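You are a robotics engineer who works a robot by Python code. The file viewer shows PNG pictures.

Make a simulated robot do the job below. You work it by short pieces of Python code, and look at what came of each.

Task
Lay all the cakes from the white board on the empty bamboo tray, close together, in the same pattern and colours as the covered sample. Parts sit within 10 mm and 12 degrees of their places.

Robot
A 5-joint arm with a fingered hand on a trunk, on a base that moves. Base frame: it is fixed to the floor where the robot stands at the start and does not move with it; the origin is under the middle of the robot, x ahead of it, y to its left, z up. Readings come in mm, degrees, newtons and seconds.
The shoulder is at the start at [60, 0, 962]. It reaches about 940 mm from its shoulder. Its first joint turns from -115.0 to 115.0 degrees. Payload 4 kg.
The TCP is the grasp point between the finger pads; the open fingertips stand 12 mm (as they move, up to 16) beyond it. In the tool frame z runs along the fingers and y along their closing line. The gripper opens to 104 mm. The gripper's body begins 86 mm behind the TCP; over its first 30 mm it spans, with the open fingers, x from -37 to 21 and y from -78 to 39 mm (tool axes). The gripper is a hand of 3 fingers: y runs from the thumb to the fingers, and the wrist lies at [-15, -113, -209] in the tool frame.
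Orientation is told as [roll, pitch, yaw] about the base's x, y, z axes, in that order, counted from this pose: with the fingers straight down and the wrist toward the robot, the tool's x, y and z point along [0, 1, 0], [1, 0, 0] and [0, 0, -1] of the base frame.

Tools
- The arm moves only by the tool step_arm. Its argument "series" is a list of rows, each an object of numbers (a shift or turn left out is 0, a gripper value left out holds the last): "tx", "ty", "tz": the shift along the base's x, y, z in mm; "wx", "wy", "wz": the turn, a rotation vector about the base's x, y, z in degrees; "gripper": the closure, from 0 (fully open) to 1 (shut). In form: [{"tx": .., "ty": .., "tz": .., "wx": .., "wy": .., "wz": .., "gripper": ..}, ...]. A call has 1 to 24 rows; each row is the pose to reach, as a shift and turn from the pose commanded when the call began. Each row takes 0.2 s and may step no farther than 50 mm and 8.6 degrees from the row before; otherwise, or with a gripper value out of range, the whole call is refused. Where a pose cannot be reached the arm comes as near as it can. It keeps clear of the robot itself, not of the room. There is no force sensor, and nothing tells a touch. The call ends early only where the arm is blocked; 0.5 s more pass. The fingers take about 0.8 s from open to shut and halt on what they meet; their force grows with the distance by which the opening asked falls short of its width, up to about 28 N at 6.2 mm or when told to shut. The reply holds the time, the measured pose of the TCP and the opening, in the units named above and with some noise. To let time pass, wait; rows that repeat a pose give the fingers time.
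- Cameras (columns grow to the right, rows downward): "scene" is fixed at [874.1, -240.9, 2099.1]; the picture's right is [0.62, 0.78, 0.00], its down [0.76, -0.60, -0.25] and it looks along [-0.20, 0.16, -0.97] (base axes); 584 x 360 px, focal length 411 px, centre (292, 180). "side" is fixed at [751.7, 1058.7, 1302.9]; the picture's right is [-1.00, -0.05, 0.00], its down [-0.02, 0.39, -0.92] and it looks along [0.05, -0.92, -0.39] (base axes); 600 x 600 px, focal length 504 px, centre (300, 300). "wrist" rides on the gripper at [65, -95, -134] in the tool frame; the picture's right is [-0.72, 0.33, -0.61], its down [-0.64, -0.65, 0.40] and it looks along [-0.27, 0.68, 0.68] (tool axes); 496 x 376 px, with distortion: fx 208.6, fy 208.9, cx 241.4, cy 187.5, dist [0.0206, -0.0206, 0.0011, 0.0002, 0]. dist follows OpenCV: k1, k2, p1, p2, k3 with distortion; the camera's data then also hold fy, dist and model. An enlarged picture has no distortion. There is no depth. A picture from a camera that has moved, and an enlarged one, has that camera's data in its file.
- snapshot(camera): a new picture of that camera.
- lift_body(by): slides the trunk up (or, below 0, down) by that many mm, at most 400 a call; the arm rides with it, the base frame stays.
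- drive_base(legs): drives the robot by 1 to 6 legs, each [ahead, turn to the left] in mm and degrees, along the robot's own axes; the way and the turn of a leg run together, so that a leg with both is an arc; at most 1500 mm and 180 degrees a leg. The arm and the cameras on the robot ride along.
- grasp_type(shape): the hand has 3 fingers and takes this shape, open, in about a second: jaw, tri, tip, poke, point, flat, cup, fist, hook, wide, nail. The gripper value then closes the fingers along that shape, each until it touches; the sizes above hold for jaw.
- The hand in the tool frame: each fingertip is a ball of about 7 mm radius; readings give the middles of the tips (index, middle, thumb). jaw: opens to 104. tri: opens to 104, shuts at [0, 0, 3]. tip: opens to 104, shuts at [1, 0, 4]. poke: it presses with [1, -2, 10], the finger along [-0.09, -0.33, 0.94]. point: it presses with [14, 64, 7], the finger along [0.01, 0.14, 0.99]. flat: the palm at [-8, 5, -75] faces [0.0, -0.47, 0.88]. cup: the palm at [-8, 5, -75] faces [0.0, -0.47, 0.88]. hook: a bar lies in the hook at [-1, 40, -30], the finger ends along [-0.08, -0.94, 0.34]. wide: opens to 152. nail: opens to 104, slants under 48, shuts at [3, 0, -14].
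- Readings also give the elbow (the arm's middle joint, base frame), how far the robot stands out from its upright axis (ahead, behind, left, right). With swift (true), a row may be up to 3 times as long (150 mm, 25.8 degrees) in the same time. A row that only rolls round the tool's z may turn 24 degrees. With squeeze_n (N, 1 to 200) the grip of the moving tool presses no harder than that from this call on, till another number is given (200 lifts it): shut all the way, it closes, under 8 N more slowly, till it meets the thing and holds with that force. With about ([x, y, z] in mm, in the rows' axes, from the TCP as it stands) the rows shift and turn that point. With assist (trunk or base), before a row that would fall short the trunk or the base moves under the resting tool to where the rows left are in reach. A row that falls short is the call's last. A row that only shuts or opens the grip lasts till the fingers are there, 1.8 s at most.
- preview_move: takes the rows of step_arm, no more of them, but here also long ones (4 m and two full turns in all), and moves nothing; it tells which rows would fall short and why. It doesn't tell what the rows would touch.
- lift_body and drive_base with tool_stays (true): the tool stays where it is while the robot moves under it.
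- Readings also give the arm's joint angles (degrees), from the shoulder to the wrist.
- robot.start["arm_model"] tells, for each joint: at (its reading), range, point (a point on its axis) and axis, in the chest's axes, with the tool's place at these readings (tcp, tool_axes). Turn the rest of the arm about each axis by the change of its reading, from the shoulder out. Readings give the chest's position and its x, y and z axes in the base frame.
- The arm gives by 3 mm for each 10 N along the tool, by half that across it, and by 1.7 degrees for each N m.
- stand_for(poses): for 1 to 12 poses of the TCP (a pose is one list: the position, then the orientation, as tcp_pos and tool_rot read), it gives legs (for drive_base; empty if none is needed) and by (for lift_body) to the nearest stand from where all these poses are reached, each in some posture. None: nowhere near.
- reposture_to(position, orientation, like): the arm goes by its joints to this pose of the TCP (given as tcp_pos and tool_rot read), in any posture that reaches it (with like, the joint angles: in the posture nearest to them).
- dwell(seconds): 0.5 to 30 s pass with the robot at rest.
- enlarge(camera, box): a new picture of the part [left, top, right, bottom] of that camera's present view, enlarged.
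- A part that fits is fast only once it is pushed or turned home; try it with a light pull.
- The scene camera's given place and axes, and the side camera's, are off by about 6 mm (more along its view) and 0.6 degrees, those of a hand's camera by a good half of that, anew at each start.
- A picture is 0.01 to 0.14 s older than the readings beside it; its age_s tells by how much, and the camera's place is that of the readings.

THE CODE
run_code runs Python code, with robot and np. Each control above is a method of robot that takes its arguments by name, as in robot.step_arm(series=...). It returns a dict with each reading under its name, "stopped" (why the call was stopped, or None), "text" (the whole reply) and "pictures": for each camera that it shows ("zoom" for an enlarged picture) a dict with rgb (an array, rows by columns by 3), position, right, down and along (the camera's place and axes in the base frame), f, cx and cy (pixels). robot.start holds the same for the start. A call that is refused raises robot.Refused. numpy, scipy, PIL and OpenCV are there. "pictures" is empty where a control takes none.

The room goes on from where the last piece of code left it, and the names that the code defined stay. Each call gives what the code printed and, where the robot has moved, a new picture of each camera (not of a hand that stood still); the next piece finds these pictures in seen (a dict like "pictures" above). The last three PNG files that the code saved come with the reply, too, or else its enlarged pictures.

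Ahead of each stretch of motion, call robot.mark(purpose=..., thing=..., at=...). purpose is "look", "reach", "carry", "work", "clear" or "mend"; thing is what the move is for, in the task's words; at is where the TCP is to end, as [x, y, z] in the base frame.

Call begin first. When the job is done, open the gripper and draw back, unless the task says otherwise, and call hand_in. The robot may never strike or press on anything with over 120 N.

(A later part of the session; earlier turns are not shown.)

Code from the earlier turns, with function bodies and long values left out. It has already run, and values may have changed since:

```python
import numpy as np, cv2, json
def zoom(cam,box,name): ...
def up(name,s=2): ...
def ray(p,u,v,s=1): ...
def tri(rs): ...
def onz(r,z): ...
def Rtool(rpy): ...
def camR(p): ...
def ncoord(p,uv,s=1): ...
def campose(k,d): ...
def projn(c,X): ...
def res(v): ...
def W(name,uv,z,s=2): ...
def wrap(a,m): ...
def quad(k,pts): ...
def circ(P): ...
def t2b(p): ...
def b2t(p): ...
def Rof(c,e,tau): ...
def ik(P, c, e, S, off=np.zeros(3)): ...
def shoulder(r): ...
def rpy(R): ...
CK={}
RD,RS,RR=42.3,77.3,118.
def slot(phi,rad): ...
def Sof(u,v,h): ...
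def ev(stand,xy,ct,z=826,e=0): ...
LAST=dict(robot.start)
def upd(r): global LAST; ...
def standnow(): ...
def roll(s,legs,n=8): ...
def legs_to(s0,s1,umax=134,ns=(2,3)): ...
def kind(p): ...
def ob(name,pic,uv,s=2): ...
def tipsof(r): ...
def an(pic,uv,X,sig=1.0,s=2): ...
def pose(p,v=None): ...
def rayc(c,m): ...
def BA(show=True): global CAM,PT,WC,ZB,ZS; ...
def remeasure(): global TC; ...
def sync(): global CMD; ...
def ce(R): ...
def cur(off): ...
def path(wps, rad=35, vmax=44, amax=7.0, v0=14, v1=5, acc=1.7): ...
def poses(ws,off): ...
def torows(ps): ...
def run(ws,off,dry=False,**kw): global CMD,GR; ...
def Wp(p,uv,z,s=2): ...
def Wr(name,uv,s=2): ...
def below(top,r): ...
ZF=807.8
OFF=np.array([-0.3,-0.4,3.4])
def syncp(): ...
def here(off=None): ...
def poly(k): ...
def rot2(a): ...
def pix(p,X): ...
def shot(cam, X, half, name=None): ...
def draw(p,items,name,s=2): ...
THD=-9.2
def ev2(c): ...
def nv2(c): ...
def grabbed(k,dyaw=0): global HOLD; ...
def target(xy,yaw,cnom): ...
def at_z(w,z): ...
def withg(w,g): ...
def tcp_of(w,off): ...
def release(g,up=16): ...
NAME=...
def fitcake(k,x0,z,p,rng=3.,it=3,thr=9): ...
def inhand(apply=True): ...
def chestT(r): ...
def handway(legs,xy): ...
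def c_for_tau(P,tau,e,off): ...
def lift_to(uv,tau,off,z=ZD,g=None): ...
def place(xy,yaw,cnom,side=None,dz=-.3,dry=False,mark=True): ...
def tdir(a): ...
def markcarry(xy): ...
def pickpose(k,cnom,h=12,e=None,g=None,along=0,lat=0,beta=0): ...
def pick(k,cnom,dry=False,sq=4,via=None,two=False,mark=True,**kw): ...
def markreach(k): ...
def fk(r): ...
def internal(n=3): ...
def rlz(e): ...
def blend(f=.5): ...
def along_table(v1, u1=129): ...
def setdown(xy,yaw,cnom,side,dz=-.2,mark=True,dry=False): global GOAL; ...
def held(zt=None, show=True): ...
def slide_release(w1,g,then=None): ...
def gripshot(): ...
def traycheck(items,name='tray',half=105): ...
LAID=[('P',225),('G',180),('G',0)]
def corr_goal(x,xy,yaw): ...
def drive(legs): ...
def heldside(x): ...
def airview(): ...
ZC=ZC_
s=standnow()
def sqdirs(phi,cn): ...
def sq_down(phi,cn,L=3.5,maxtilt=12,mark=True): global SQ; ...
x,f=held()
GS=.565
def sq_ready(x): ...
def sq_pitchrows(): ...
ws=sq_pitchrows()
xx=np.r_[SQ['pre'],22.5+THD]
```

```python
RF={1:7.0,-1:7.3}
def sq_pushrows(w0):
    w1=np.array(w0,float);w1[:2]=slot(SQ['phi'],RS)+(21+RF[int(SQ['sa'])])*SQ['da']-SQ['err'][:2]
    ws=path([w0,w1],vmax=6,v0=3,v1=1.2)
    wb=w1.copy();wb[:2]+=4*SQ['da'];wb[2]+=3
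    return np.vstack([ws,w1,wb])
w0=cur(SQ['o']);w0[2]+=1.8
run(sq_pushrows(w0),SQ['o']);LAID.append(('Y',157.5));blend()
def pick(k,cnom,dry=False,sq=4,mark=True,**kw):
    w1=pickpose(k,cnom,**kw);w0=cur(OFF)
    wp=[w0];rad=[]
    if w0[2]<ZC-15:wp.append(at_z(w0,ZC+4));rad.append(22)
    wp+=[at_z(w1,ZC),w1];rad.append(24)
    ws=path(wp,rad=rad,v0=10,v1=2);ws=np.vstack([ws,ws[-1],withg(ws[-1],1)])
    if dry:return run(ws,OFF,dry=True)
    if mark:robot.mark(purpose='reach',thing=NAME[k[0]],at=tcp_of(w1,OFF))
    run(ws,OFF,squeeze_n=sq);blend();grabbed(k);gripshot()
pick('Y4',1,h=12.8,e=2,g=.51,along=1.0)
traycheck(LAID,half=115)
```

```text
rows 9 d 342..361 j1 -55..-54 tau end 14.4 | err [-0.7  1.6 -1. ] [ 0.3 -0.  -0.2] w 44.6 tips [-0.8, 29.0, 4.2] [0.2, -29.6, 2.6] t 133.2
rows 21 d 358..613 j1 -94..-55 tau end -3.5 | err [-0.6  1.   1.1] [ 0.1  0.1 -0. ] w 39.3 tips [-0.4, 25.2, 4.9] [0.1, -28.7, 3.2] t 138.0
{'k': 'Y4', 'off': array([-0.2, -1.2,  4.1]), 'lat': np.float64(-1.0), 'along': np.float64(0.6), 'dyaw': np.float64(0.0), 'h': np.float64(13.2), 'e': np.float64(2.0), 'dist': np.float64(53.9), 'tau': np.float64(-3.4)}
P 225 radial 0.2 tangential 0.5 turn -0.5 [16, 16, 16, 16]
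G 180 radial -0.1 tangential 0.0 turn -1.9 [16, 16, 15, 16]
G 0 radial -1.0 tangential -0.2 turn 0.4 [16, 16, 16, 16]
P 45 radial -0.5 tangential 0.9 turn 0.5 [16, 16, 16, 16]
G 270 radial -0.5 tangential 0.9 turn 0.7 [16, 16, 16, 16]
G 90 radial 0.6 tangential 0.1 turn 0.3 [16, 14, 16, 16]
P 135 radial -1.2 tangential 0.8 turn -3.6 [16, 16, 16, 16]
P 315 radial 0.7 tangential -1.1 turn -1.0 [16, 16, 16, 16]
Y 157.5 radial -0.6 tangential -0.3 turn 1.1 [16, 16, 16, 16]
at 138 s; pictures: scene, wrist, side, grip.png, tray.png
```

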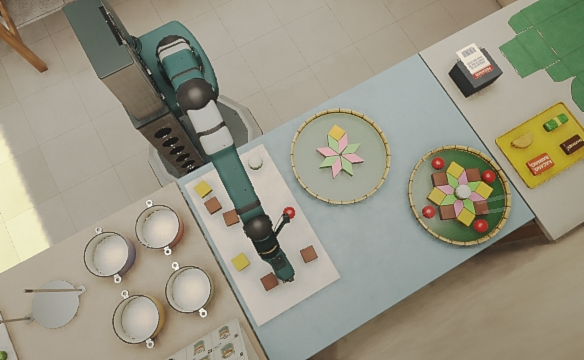

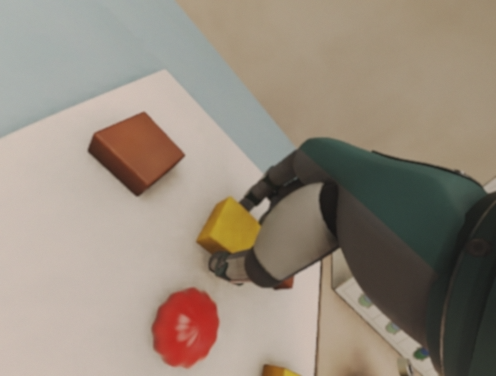

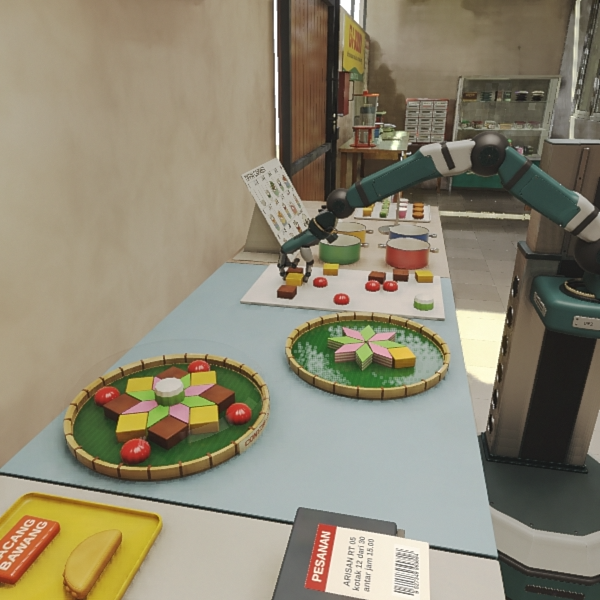

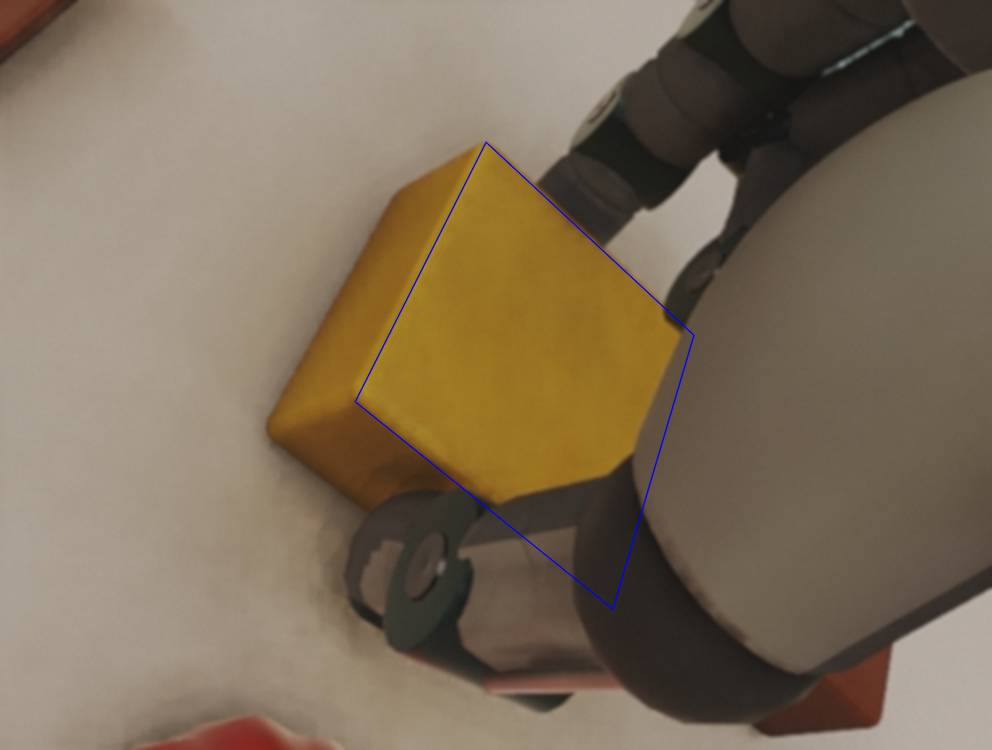

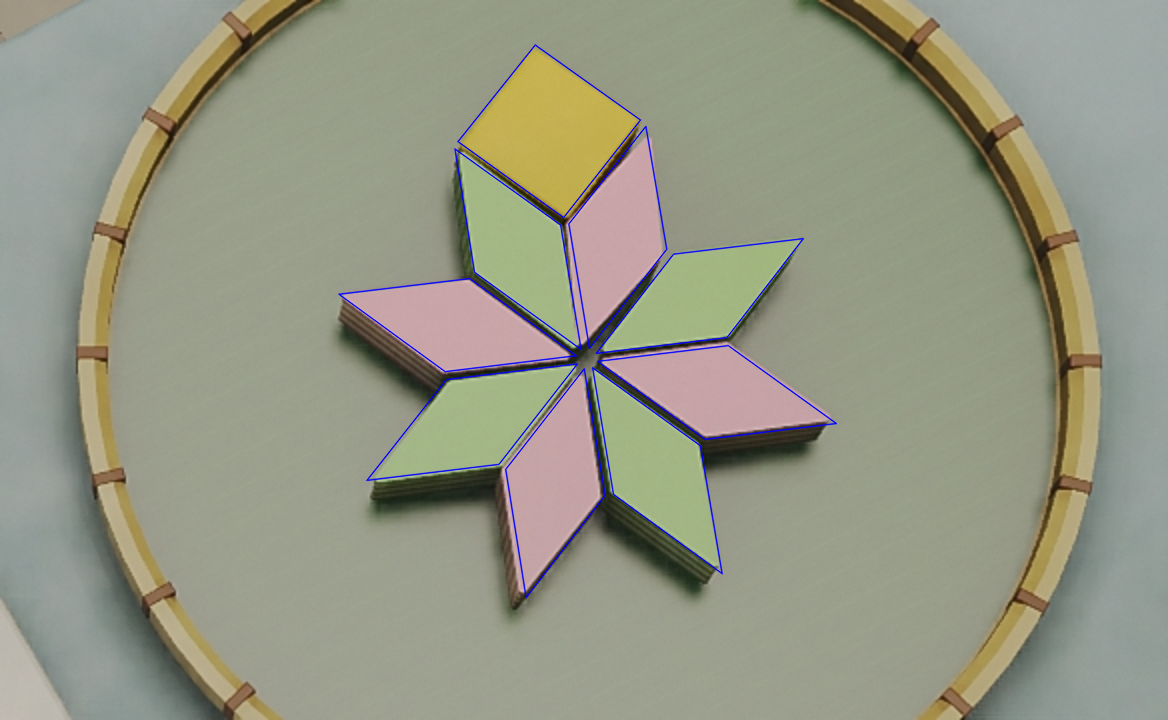

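```python
sq_down(67.5,22.5,L=4.5)
x,f=held();heldside(x)
```

```text
tilt change 12.4
rows 20 d 550..615 j1 -94..-57 tau end 9.0 | err [0.2 1.6 0.6] [-0.   0.  -0.1] w 39.6 tips [-0.4, 25.2, 4.9] [-0.5, -27.8, 3.1] t 142.3
scene minus readings: along 0.1 lat -0.2 turn 0.5 ([0, 2, 10, 0], -0.1)
at 142 s; pictures: scene, wrist, side, held_s.png, held_w.png, held_d.png
```

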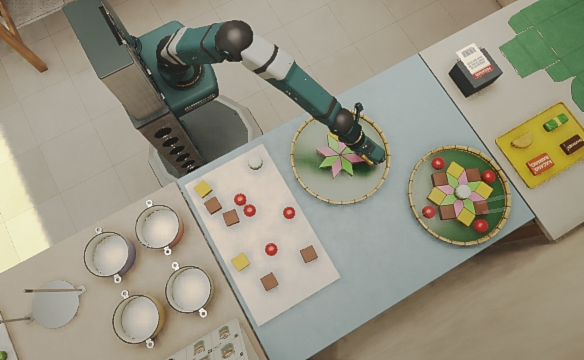

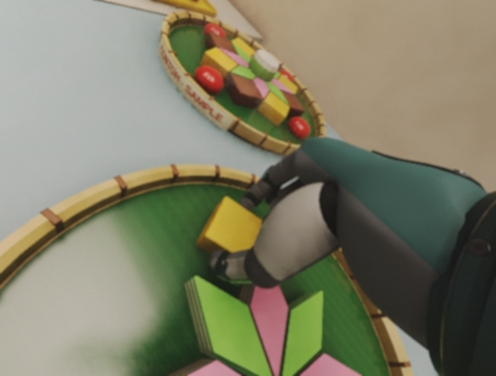

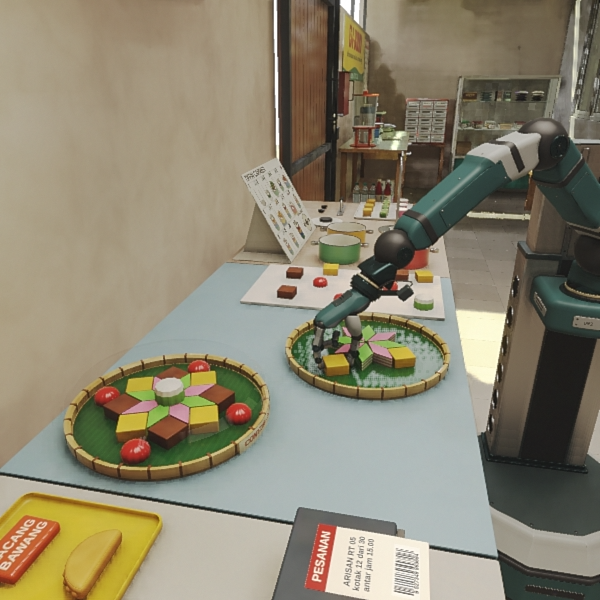

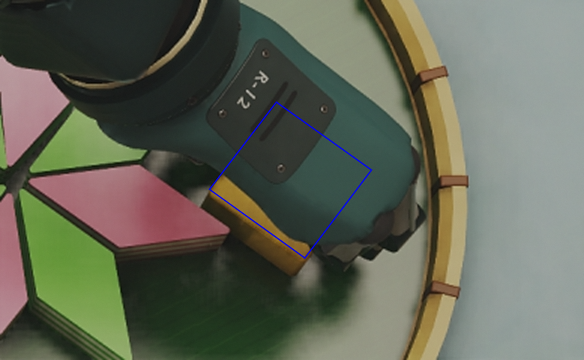

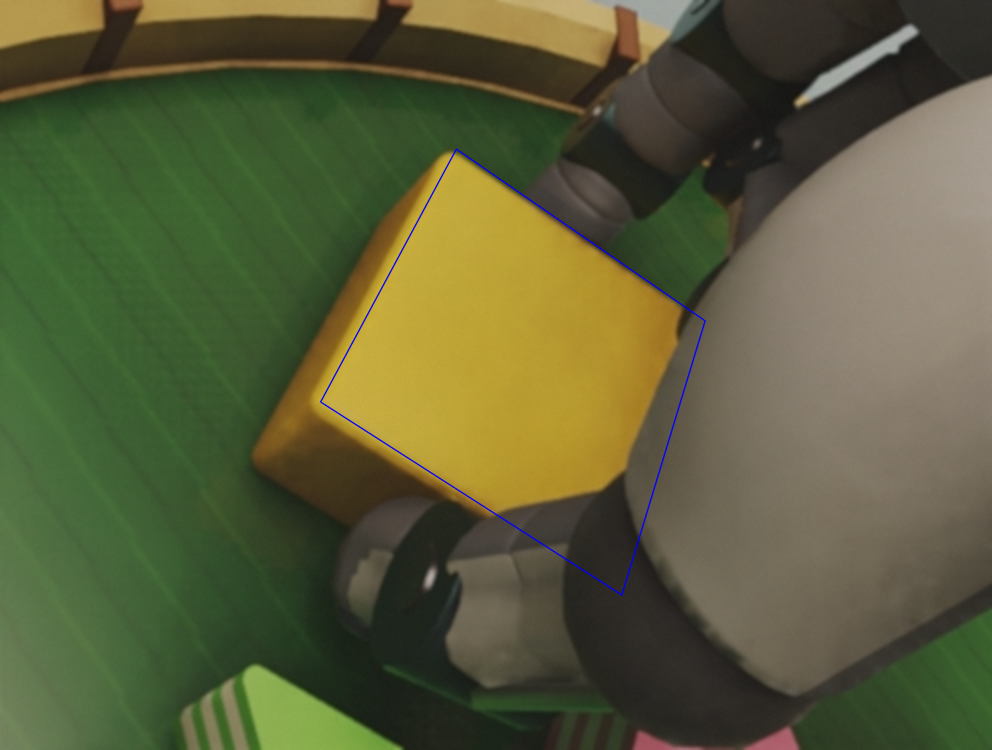

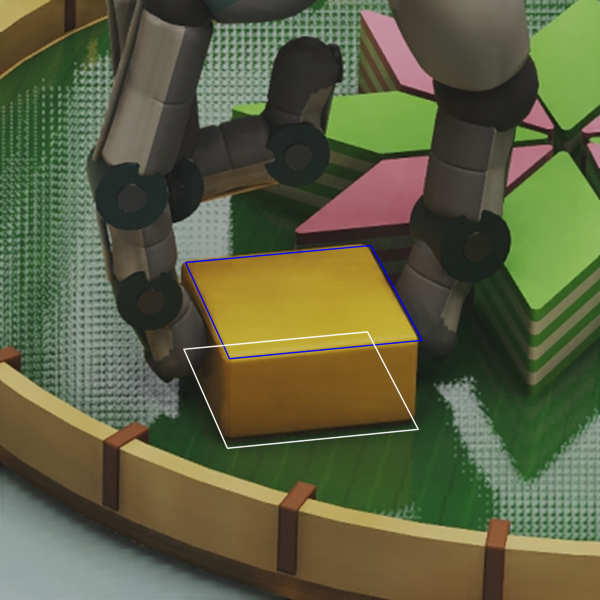

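```python
def sq_push():
    ft=np.array(LAST['fingertips']);sa=SQ['sa'];o=ft[0] if sa>0 else ft[2];SQ['o']=o
    w0=cur(o);err=here(o)[:3]-w0[:3];SQ['err']=err
    w1=w0.copy();w1[4]=-19 if sa>0 else 21.5;w1[2]=ZF+14.5-err[2]
    w1[:2]+=SQ['dl']*((SQ['pre']-err[:2]-w1[:2])@SQ['dl'])
    tau=ik(w1[:3],w1[3],w1[4],shoulder(LAST),o)[2]['tau']
    if abs(tau)>28:w1[3]=c_for_tau(w1[:3],np.sign(tau)*28,w1[4],o)
    rows=[w0+(w1-w0)*np.array([t,t,t,max(0,2*t-1),t,t]) for t in(.25,.55,.82,1)]
    ws=np.vstack([rows,sq_pushrows(w1)])
    robot.mark(purpose='work',thing=NAME[HOLD['k'][0]],at=tcp_of(ws[-2],o))
    run(ws,o);LAID.append((HOLD['k'][0],SQ['phi']));blend()
sq_ready(x);sq_push()
pick('Y3',6,h=12.5,e=2,g=.51)
traycheck(LAID,half=115)
```

```text
rows 4 d 553..554 j1 -57..-57 tau end 8.6 | err [ 0.6  0.5 -0.1] [-0.  -0.2 -0. ] w 43.5 tips [0.3, 29.9, 4.0] [-0.3, -29.9, 3.5] t 144.0
rows 14 d 574..644 j1 -57..-57 tau end 4.4 | err [0.5 1.1 0.1] [-0.2  0.2  0.1] w 43.8 tips [0.3, 29.9, 4.0] [-0.3, -29.9, 3.5] t 147.2
rows 22 d 528..627 j1 -102..-57 tau end -14.4 | err [-0.4  0.8 -1.8] [ 0.1 -0.1  0.2] w 36.9 tips [0.4, 24.9, 4.2] [-0.4, -28.6, 3.4] t 152.5
{'k': 'Y3', 'off': array([ 0. , -1.4,  3.8]), 'lat': np.float64(-0.9), 'along': np.float64(1.4), 'dyaw': np.float64(-0.2), 'h': np.float64(10.2), 'e': np.float64(2.0), 'dist': np.float64(53.5), 'tau': np.float64(-14.3)}
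P 225 radial 0.2 tangential 0.5 turn -0.5 [16, 16, 16, 16]
G 180 radial -0.1 tangential 0.0 turn -1.9 [16, 16, 15, 16]
G 0 radial -1.0 tangential -0.2 turn 0.4 [16, 16, 16, 16]
P 45 radial -0.5 tangential 0.9 turn 0.4 [16, 16, 16, 16]
G 270 radial -0.6 tangential 0.9 turn 0.8 [16, 16, 16, 16]
G 90 radial 0.5 tangential 0.2 turn 0.4 [16, 14, 16, 16]
P 135 radial -1.2 tangential 0.7 turn -3.6 [16, 16, 16, 16]
P 315 radial 0.8 tangential -1.1 turn -1.0 [16, 16, 16, 16]
Y 157.5 radial -0.6 tangential -0.3 turn 1.0 [16, 16, 16, 16]
Y 67.5 radial -1.2 tangential 0.8 turn -0.5 [16, 16, 16, 16]
at 152 s; pictures: scene, wrist, side, grip.png, tray.png
```

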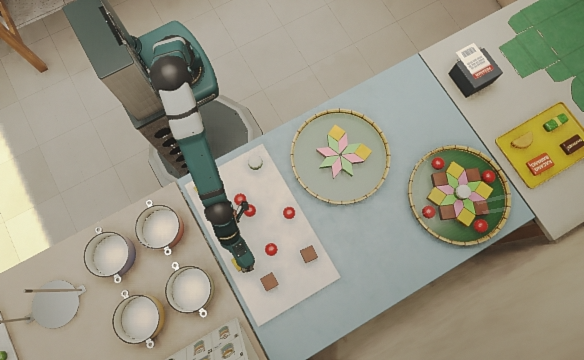

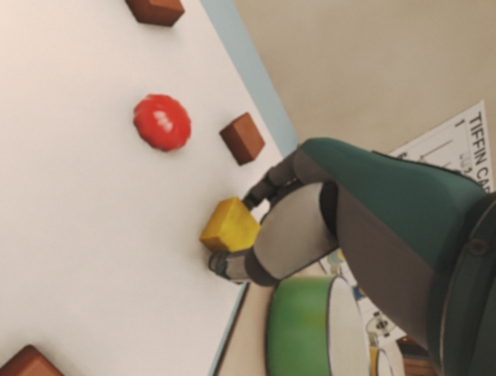

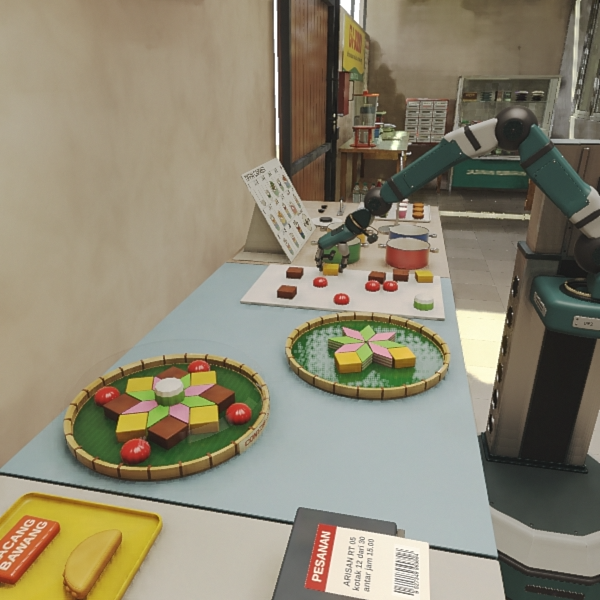

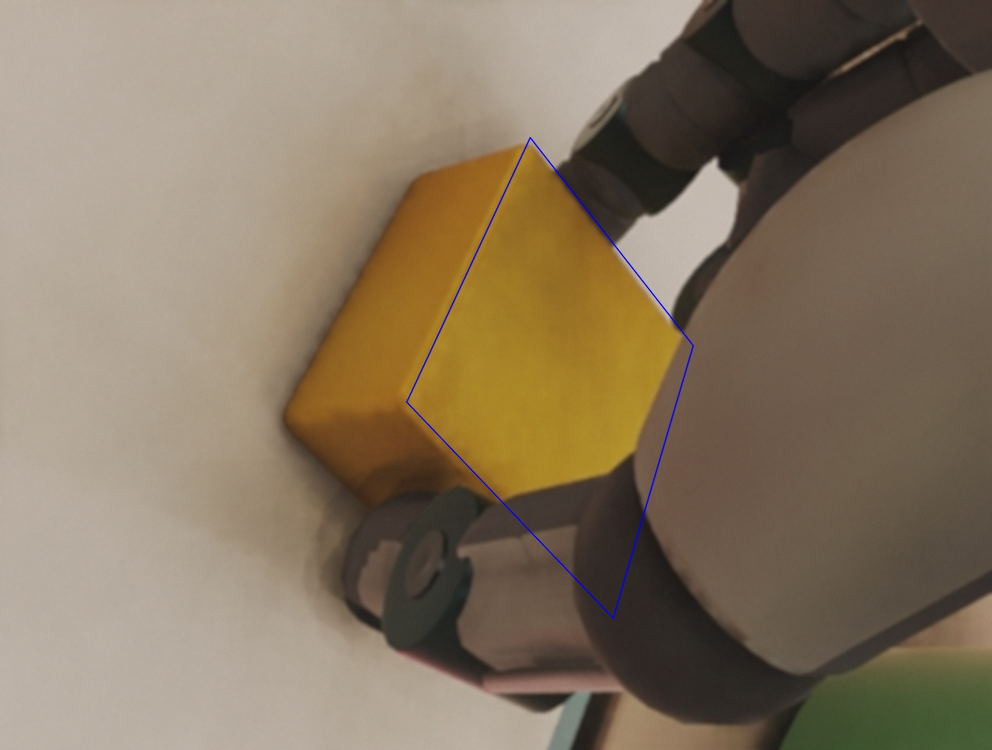

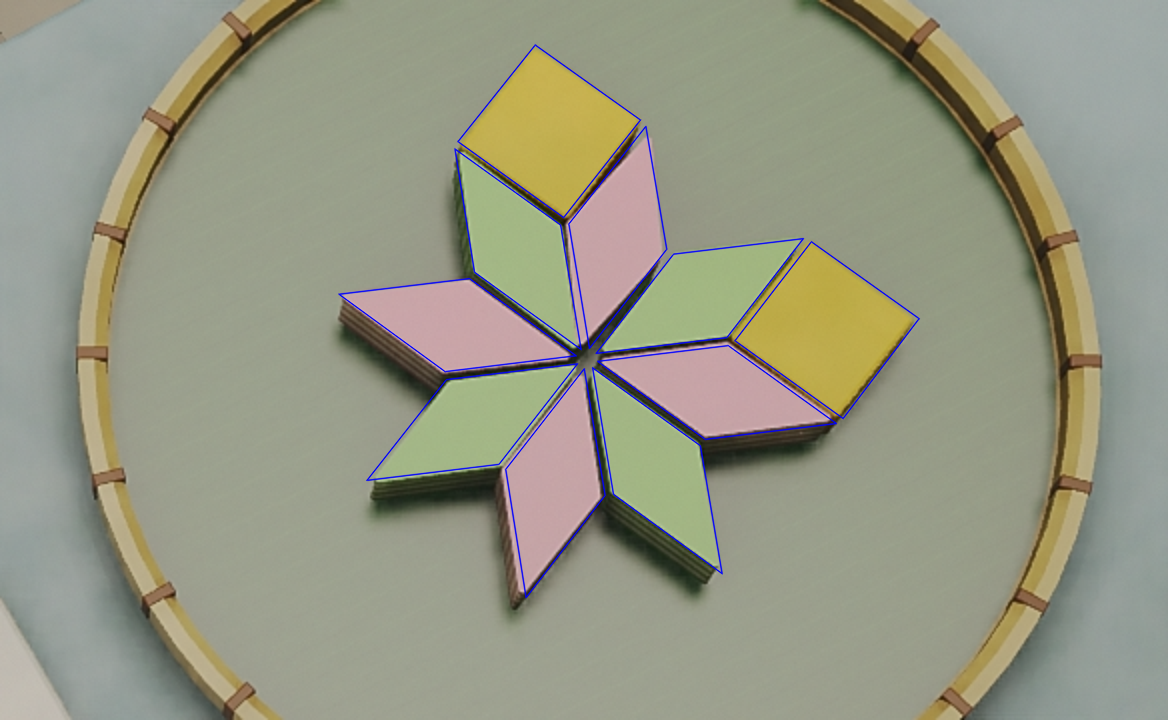

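```python
RF[1]=7.6
sq_down(337.5,22.5,L=5,maxtilt=16)
x,f=held();heldside(x)
```

```text
tilt change 15.5
rows 19 d 517..550 j1 -102..-66 tau end 1.2 | err [0.1 0.1 0.6] [ 0.2 -0.2 -0.1] w 37.5 tips [0.4, 24.6, 3.9] [-0.4, -28.6, 3.4] t 156.6
scene minus readings: along 0.3 lat -1.9 turn 0.0 ([0, 6, 13, 2], -0.2)
at 157 s; pictures: scene, wrist, side, held_s.png, held_w.png, held_d.png
```

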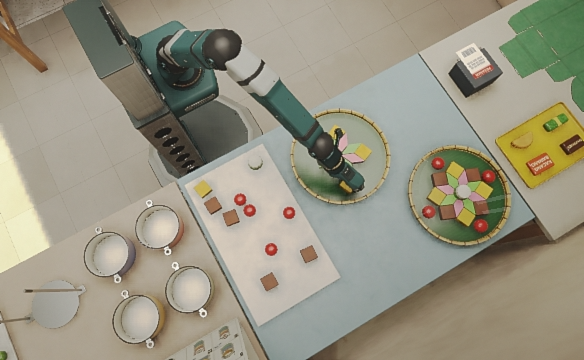

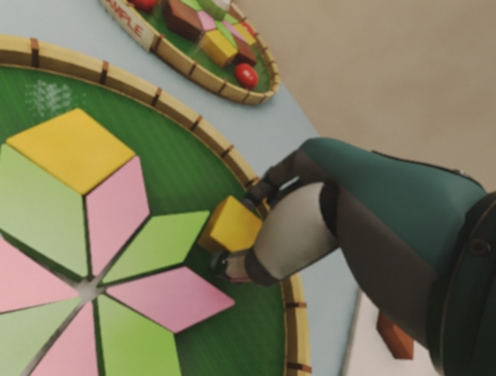

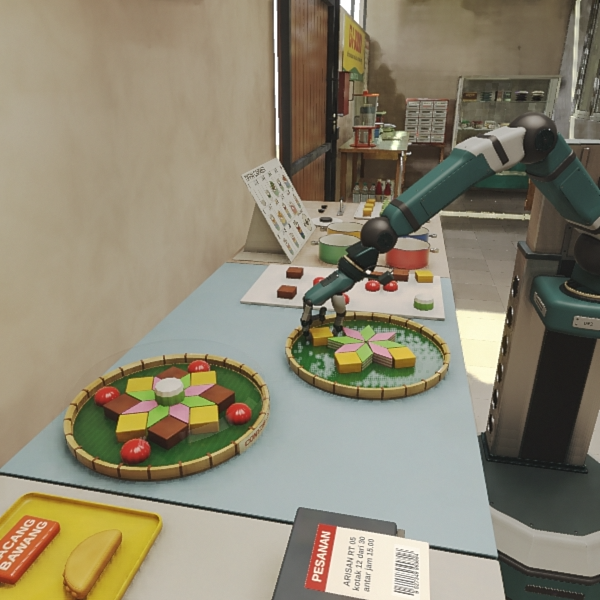

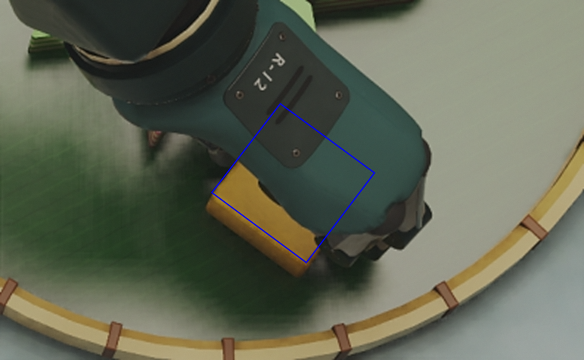

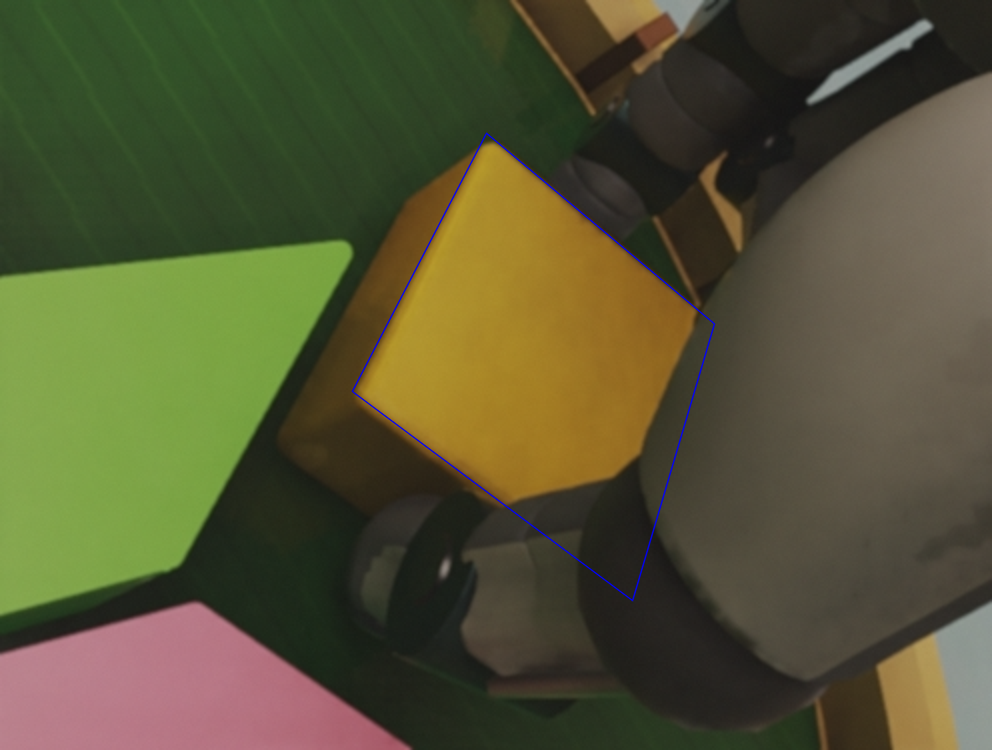

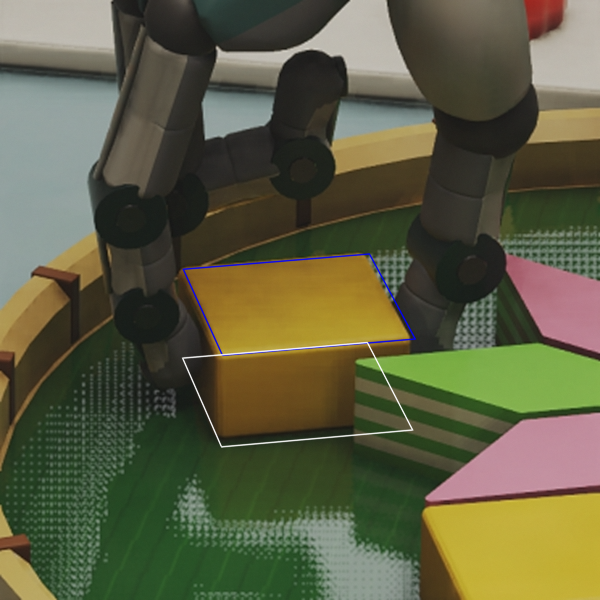

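```python
sq_ready(x+.3*(f[0]-x));sq_push()
markreach('Y1')
lift_to((640,120),0,OFF,g=.53,z=880)
for s in[(118,-230,90),(118,-260,90),(118,-290,90)]:
    print(s)
    print('  ',{k:ev(s,CK[k][:2],CK[k][2]-THD) for k in('Y1','B1','B2','B3','B4')})
    print('  ',{ph:ev(s,slot(ph,RS)+sqdirs(ph,67.5)[1]*22,67.5) for ph in(22.5,112.5,202.5,292.5)},ev(s,slot(247.5,RS)+21*tdir(202.5),22.5))
    print('  push',{ph:ev(s,slot(ph,RS)+sqdirs(ph,67.5)[1]*22,67.5,e=-19,z=835) for ph in(22.5,112.5)},ev(s,slot(0,121),70))
```

```text
rows 4 d 544..544 j1 -66..-66 tau end 1.5 | err [ 1.2  0.8 -0.8] [ 0.1 -0.  -0.2] w 44.0 tips [-0.2, 29.0, 3.9] [-0.5, -31.6, 3.2] t 158.0
rows 13 d 565..634 j1 -66..-66 tau end 0.7 | err [ 1.  -0.1 -1.6] [ 0.1 -0.2 -0.2] w 44.9 tips [-0.2, 29.0, 3.9] [0.3, -31.7, 2.8] t 160.9
rows 7 d 525..615 j1 -74..-66 tau end 0.0 | err [0.6 1.  1.4] [-0.1 -0.   0.2] w 47.2 tips [-0.6, 30.4, 4.0] [0.5, -31.5, 3.3] t 162.7
(118, -230, 90)
   {'Y1': {'tau': -10.8, 'j1': np.float64(-92.0), 'd': 285}, 'B1': {'tau': -4.4, 'j1': np.float64(-92.2), 'd': 350}, 'B2': {'tau': 6.6, 'j1': np.float64(-89.6), 'd': 405}, 'B3': {'tau': 1.3, 'j1': np.float64(-88.6), 'd': 637}, 'B4': {'tau': 12.5, 'j1': np.float64(-78.3), 'd': 634}}
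   {22.5: {'tau': -23.5, 'j1': np.float64(-50.4), 'd': 631}, 112.5: {'tau': -16.5, 'j1': np.float64(-43.1), 'd': 597}, 202.5: {'tau': -21.2, 'j1': np.float64(-48.1), 'd': 450}, 292.5: {'tau': -30.5, 'j1': np.float64(-56.4), 'd': 487}} {'tau': 9.3, 'j1': np.float64(-55.4), 'd': 463}
  push {22.5: {'tau': -12.1, 'j1': np.float64(-50.5), 'd': 720}, 112.5: {'tau': -8.5, 'j1': np.float64(-43.2), 'd': 681}} {'tau': -31.6, 'j1': np.float64(-54.8), 'd': 618}
(118, -260, 90)
   {'Y1': {'tau': -7.7, 'j1': np.float64(-88.0), 'd': 288}, 'B1': {'tau': -1.8, 'j1': np.float64(-88.7), 'd': 350}, 'B2': {'tau': 9.0, 'j1': np.float64(-86.6), 'd': 405}, 'B3': {'tau': 2.9, 'j1': np.float64(-86.4), 'd': 638}, 'B4': {'tau': 14.2, 'j1': np.float64(-76.2), 'd': 638}}
   {22.5: {'tau': -21.9, 'j1': np.float64(-48.8), 'd': 653}, 112.5: {'tau': -15.2, 'j1': np.float64(-41.7), 'd': 621}, 202.5: {'tau': -19.3, 'j1': np.float64(-46.1), 'd': 473}, 292.5: {'tau': -28.0, 'j1': np.float64(-54.4), 'd': 509}} {'tau': 11.1, 'j1': np.float64(-53.1), 'd': 479}
  push {22.5: {'tau': -11.3, 'j1': np.float64(-48.9), 'd': 740}, 112.5: {'tau': -7.8, 'j1': np.float64(-41.7), 'd': 704}} {'tau': -29.4, 'j1': np.float64(-53.1), 'd': 639}
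(118, -290, 90)
   {'Y1': {'tau': -4.7, 'j1': np.float64(-84.1), 'd': 291}, 'B1': {'tau': 0.8, 'j1': np.float64(-85.3), 'd': 351}, 'B2': {'tau': 11.5, 'j1': np.float64(-83.5), 'd': 405}, 'B3': {'tau': 4.6, 'j1': np.float64(-84.3), 'd': 640}, 'B4': {'tau': 16.1, 'j1': np.float64(-74.1), 'd': 644}}
   {22.5: {'tau': -20.4, 'j1': np.float64(-47.3), 'd': 675}, 112.5: {'tau': -14.0, 'j1': np.float64(-40.2), 'd': 645}, 202.5: {'tau': -17.5, 'j1': np.float64(-44.3), 'd': 497}, 292.5: {'tau': -25.7, 'j1': np.float64(-52.4), 'd': 531}} {'tau': 12.9, 'j1': np.float64(-51.0), 'd': 495}
  push {22.5: {'tau': -10.5, 'j1': np.float64(-47.4), 'd': 762}, 112.5: {'tau': -7.2, 'j1': np.float64(-40.3), 'd': 727}} {'tau': -27.5, 'j1': np.float64(-51.5), 'd': 661}
at 163 s; pictures: scene, wrist, side
```

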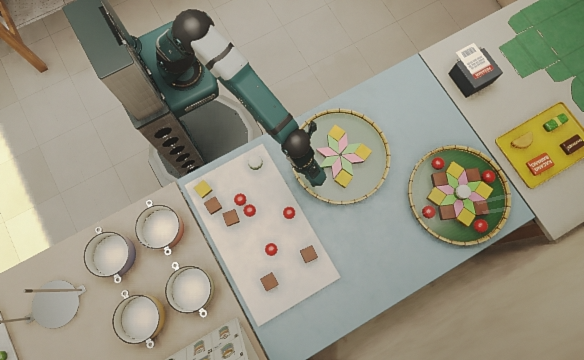

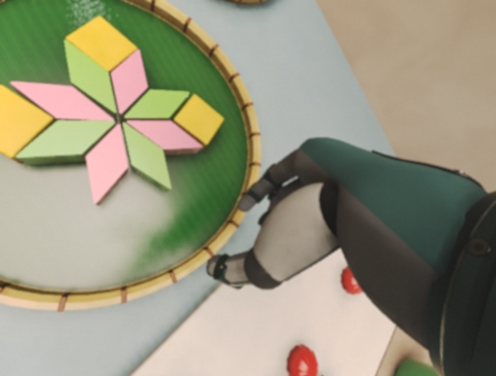

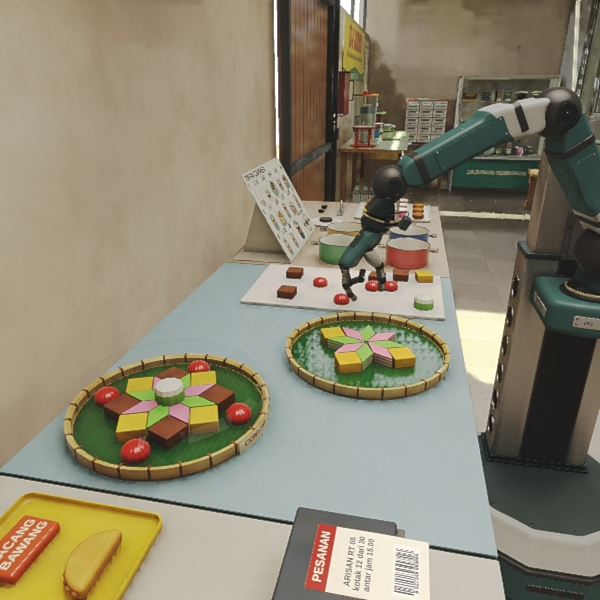

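```python
traycheck(LAID,half=115)
p=shot('scene',np.r_[(CK['Y1'][:2]+CK['B2'][:2])/2,ZB],75)
for k in('Y1','B1','B2'):
    f=fitcake(k,CK[k],ZB-.2,p);print(k,None if f is None else((f[0]-CK[k]).round(1),f[1]))
lg=along_table(-197,126);print(lg,roll(standnow(),lg)[-1]);drive(lg)
s=standnow();print(ev(s,slot(22.5,RS)+23.5*tdir(67.5),67.5,e=-19,z=833))
pick('Y1',12,h=14,e=-1.5,g=.525,along=-1.2,mark=False,dry=True)
```

```text
P 225 radial 0.2 tangential 0.5 turn -0.5 [16, 16, 16, 16]
G 180 radial -0.1 tangential 0.0 turn -1.9 [16, 16, 15, 16]
G 0 radial -1.0 tangential -0.2 turn 0.3 [16, 16, 16, 16]
P 45 radial -0.5 tangential 0.9 turn 0.4 [16, 16, 16, 16]
G 270 radial -0.5 tangential 0.9 turn 0.7 [16, 16, 16, 16]
G 90 radial 0.5 tangential 0.2 turn 0.4 [16, 14, 16, 16]
P 135 radial -1.2 tangential 0.7 turn -3.6 [16, 16, 16, 16]
P 315 radial 0.8 tangential -1.1 turn -1.0 [16, 16, 16, 16]
Y 157.5 radial -0.5 tangential -0.3 turn 1.1 [16, 16, 16, 16]
Y 67.5 radial -1.2 tangential 0.8 turn -0.6 [16, 16, 16, 16]
Y 337.5 radial 1.7 tangential -0.6 turn 0.9 [16, 16, 16, 16]
Y1 (array([-0.1, -0.3, -0.2]), [11, 16, 11, 15])
B1 (array([-0.3, -0.6, -0.3]), [14, 15, 6, 13])
B2 (array([-0.5, -0.4,  0.3]), [14, 15, 3, 14])
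[[-84.6, -3.6]] [ 128.10224837 -197.08941765   87.14658067]
drove [[-84.6, -3.6]] stand [ 125.4 -195.3   87.2] err [0.2 0.7 0.5] w 47.2 t 164.1
{'tau': -12.9, 'j1': np.float64(-49.2), 'd': 690}
rows 15 d 279..519 j1 -94..-74 tau end -14.1 | every row is in reach
fingertips at the last pose, as now bent (base frame): [[504.0, -257.0, 823.0], [470.0, -255.0, 875.0], [441.0, -260.0, 825.0]]
at 164 s; pictures: scene, wrist, side, tray.png
```

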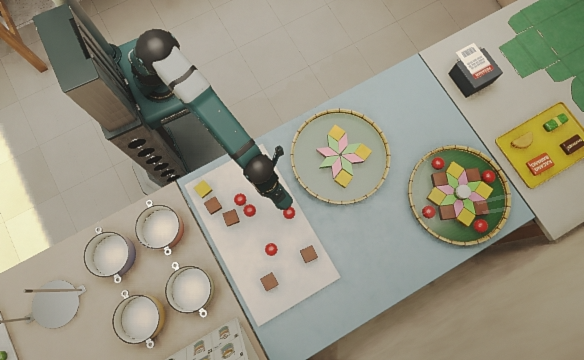

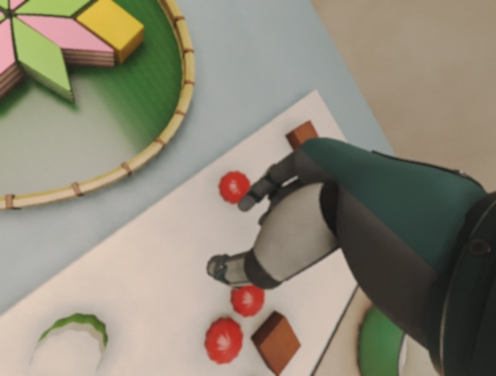

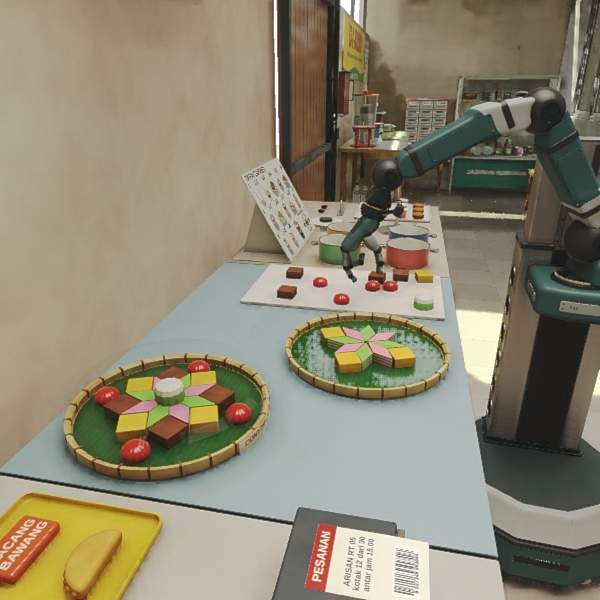

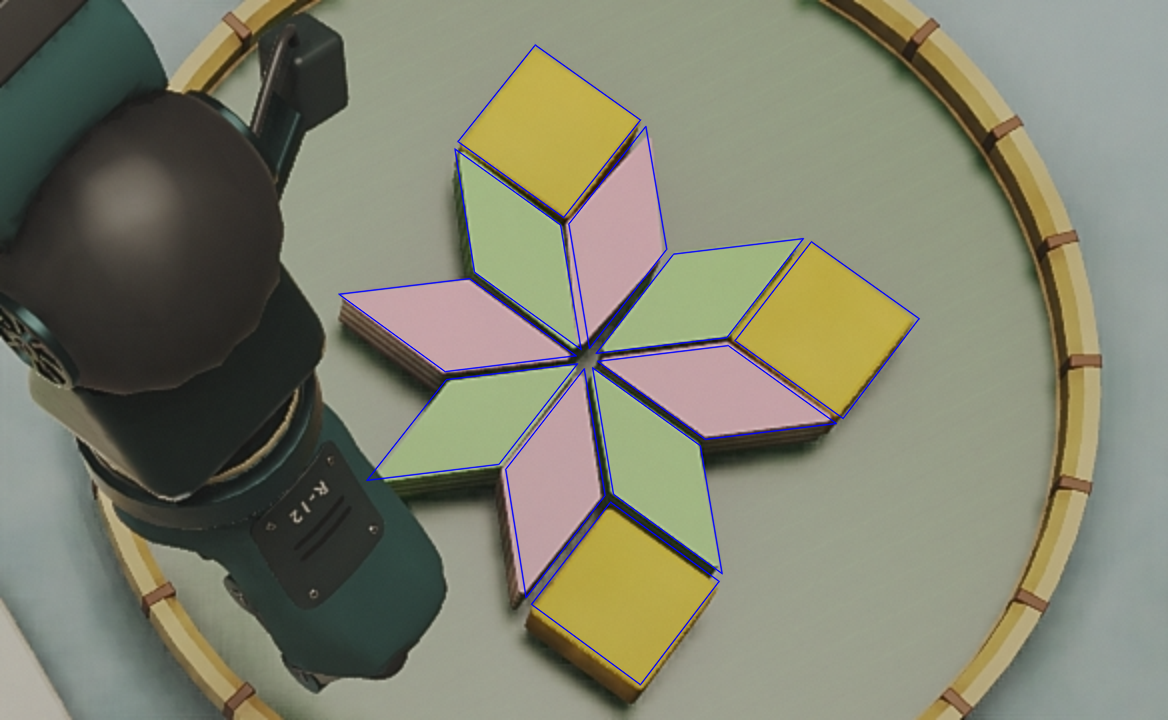

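```python
pick('Y1',12,h=14,e=-1.5,g=.525,along=-1.2,mark=False)
p=shot('scene',np.r_[(CK['Y1'][:2]+CK['B2'][:2])/2,ZB],75);draw(p,[(k,CK[k],ZB,(0,0,255)) for k in('Y1','B1','B2')],'tmp',1)
```

```text
rows 15 d 279..519 j1 -94..-74 tau end -14.1 | err [ 0.4  0.3 -1.3] [0.1 0.  0.1] w 38.8 tips [-0.2, 26.3, 4.3] [0.1, -28.1, 2.8] t 168.1
{'k': 'Y1', 'off': array([-0. , -0.4,  3.6]), 'lat': np.float64(-0.5), 'along': np.float64(0.8), 'dyaw': np.float64(-0.1), 'h': np.float64(12.5), 'e': np.float64(-1.5), 'dist': np.float64(54.4), 'tau': np.float64(-14.0)}
at 168 s; pictures: scene, wrist, side, grip.png, tmp.png
```

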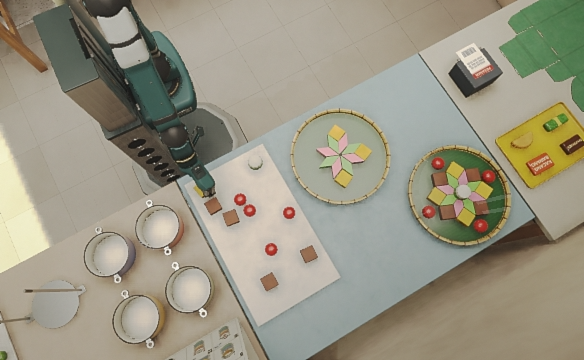

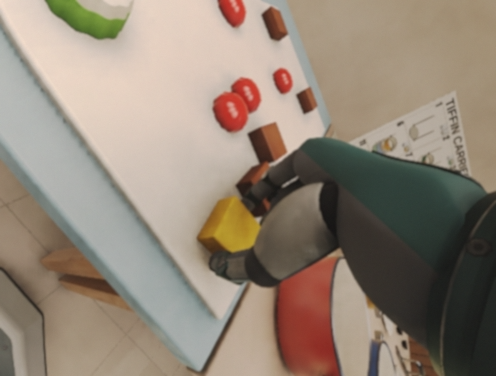

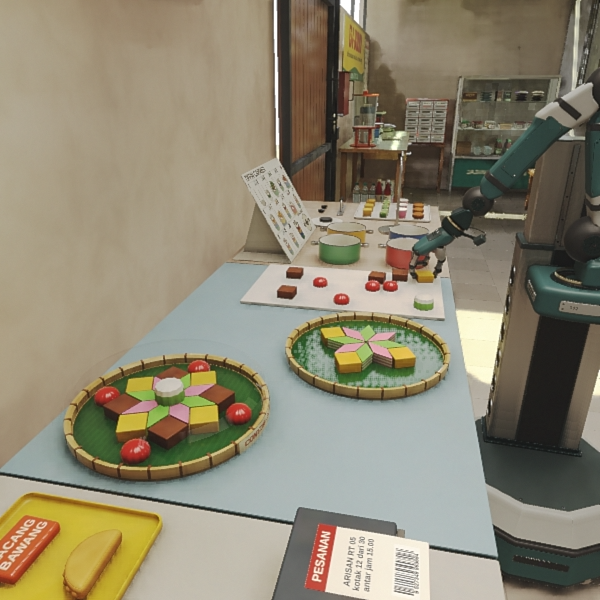

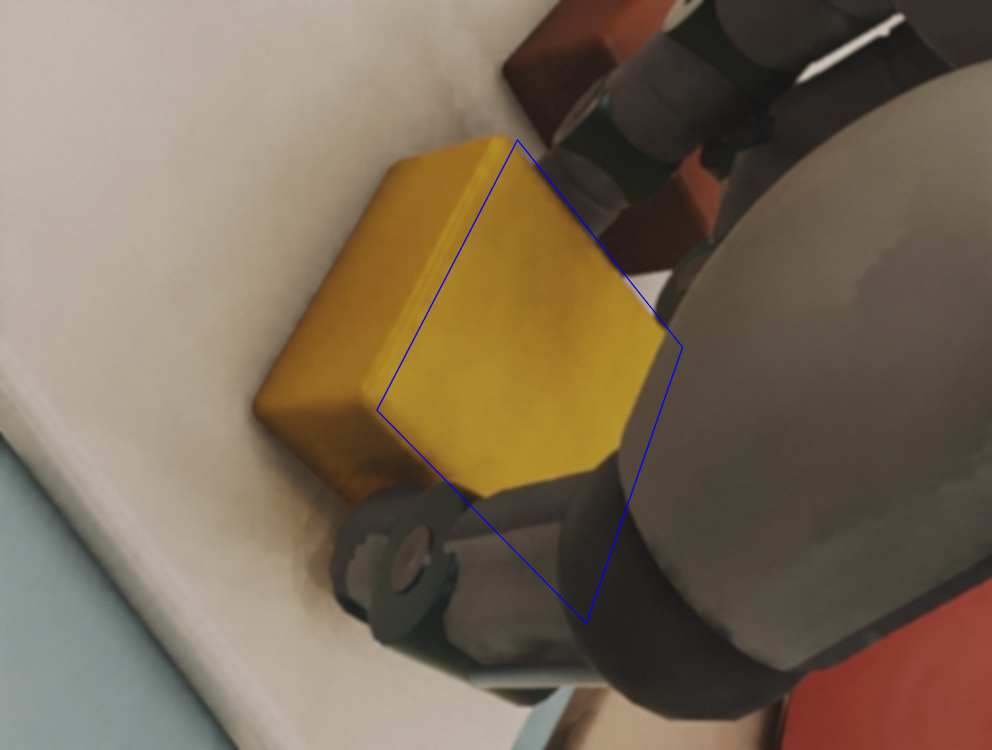

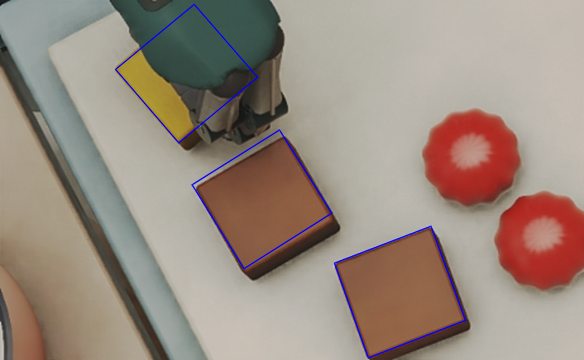

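```python
HOLD['lat']+=1.0
sq_down(247.5,22.5,L=3.5)
x,f=held();heldside(x)
def refit(k):
    p=shot('scene',np.r_[CK[k][:2],ZB],55);f=fitcake(k,CK[k],ZB-.2,p,rng=5,it=4);print(k,(f[0]-CK[k]).round(1),f[1:])
    if sorted(f[1])[1]>=8:CK[k]=f[0]
for k in('B1','B2','B3','B4'):refit(k)
```

```text
tilt change 21.0
turn on the tray -15.6
rows 21 d 281..452 j1 -94..-55 tau end 7.0 | err [ 0.5 -0.1 -0.2] [-0.1 -0.   0.2] w 38.8 tips [-0.2, 26.3, 4.3] [0.1, -28.1, 2.8] t 172.8
B1 [ 1.6 -1.2 -1.9] ([14, 16, 16, 16], -0.37)
B2 [-0.6 -0.7  0. ] ([15, 12, 14, 16], -0.38)
B3 [-0.5  0.4 -0.1] ([7, 16, 12, 16], -0.33)
B4 [-0.1  0.7 -0.3] ([14, 16, 16, 16], -0.37)
at 173 s; pictures: scene, wrist, side, held_s.png, held_w.png, held_d.png
```

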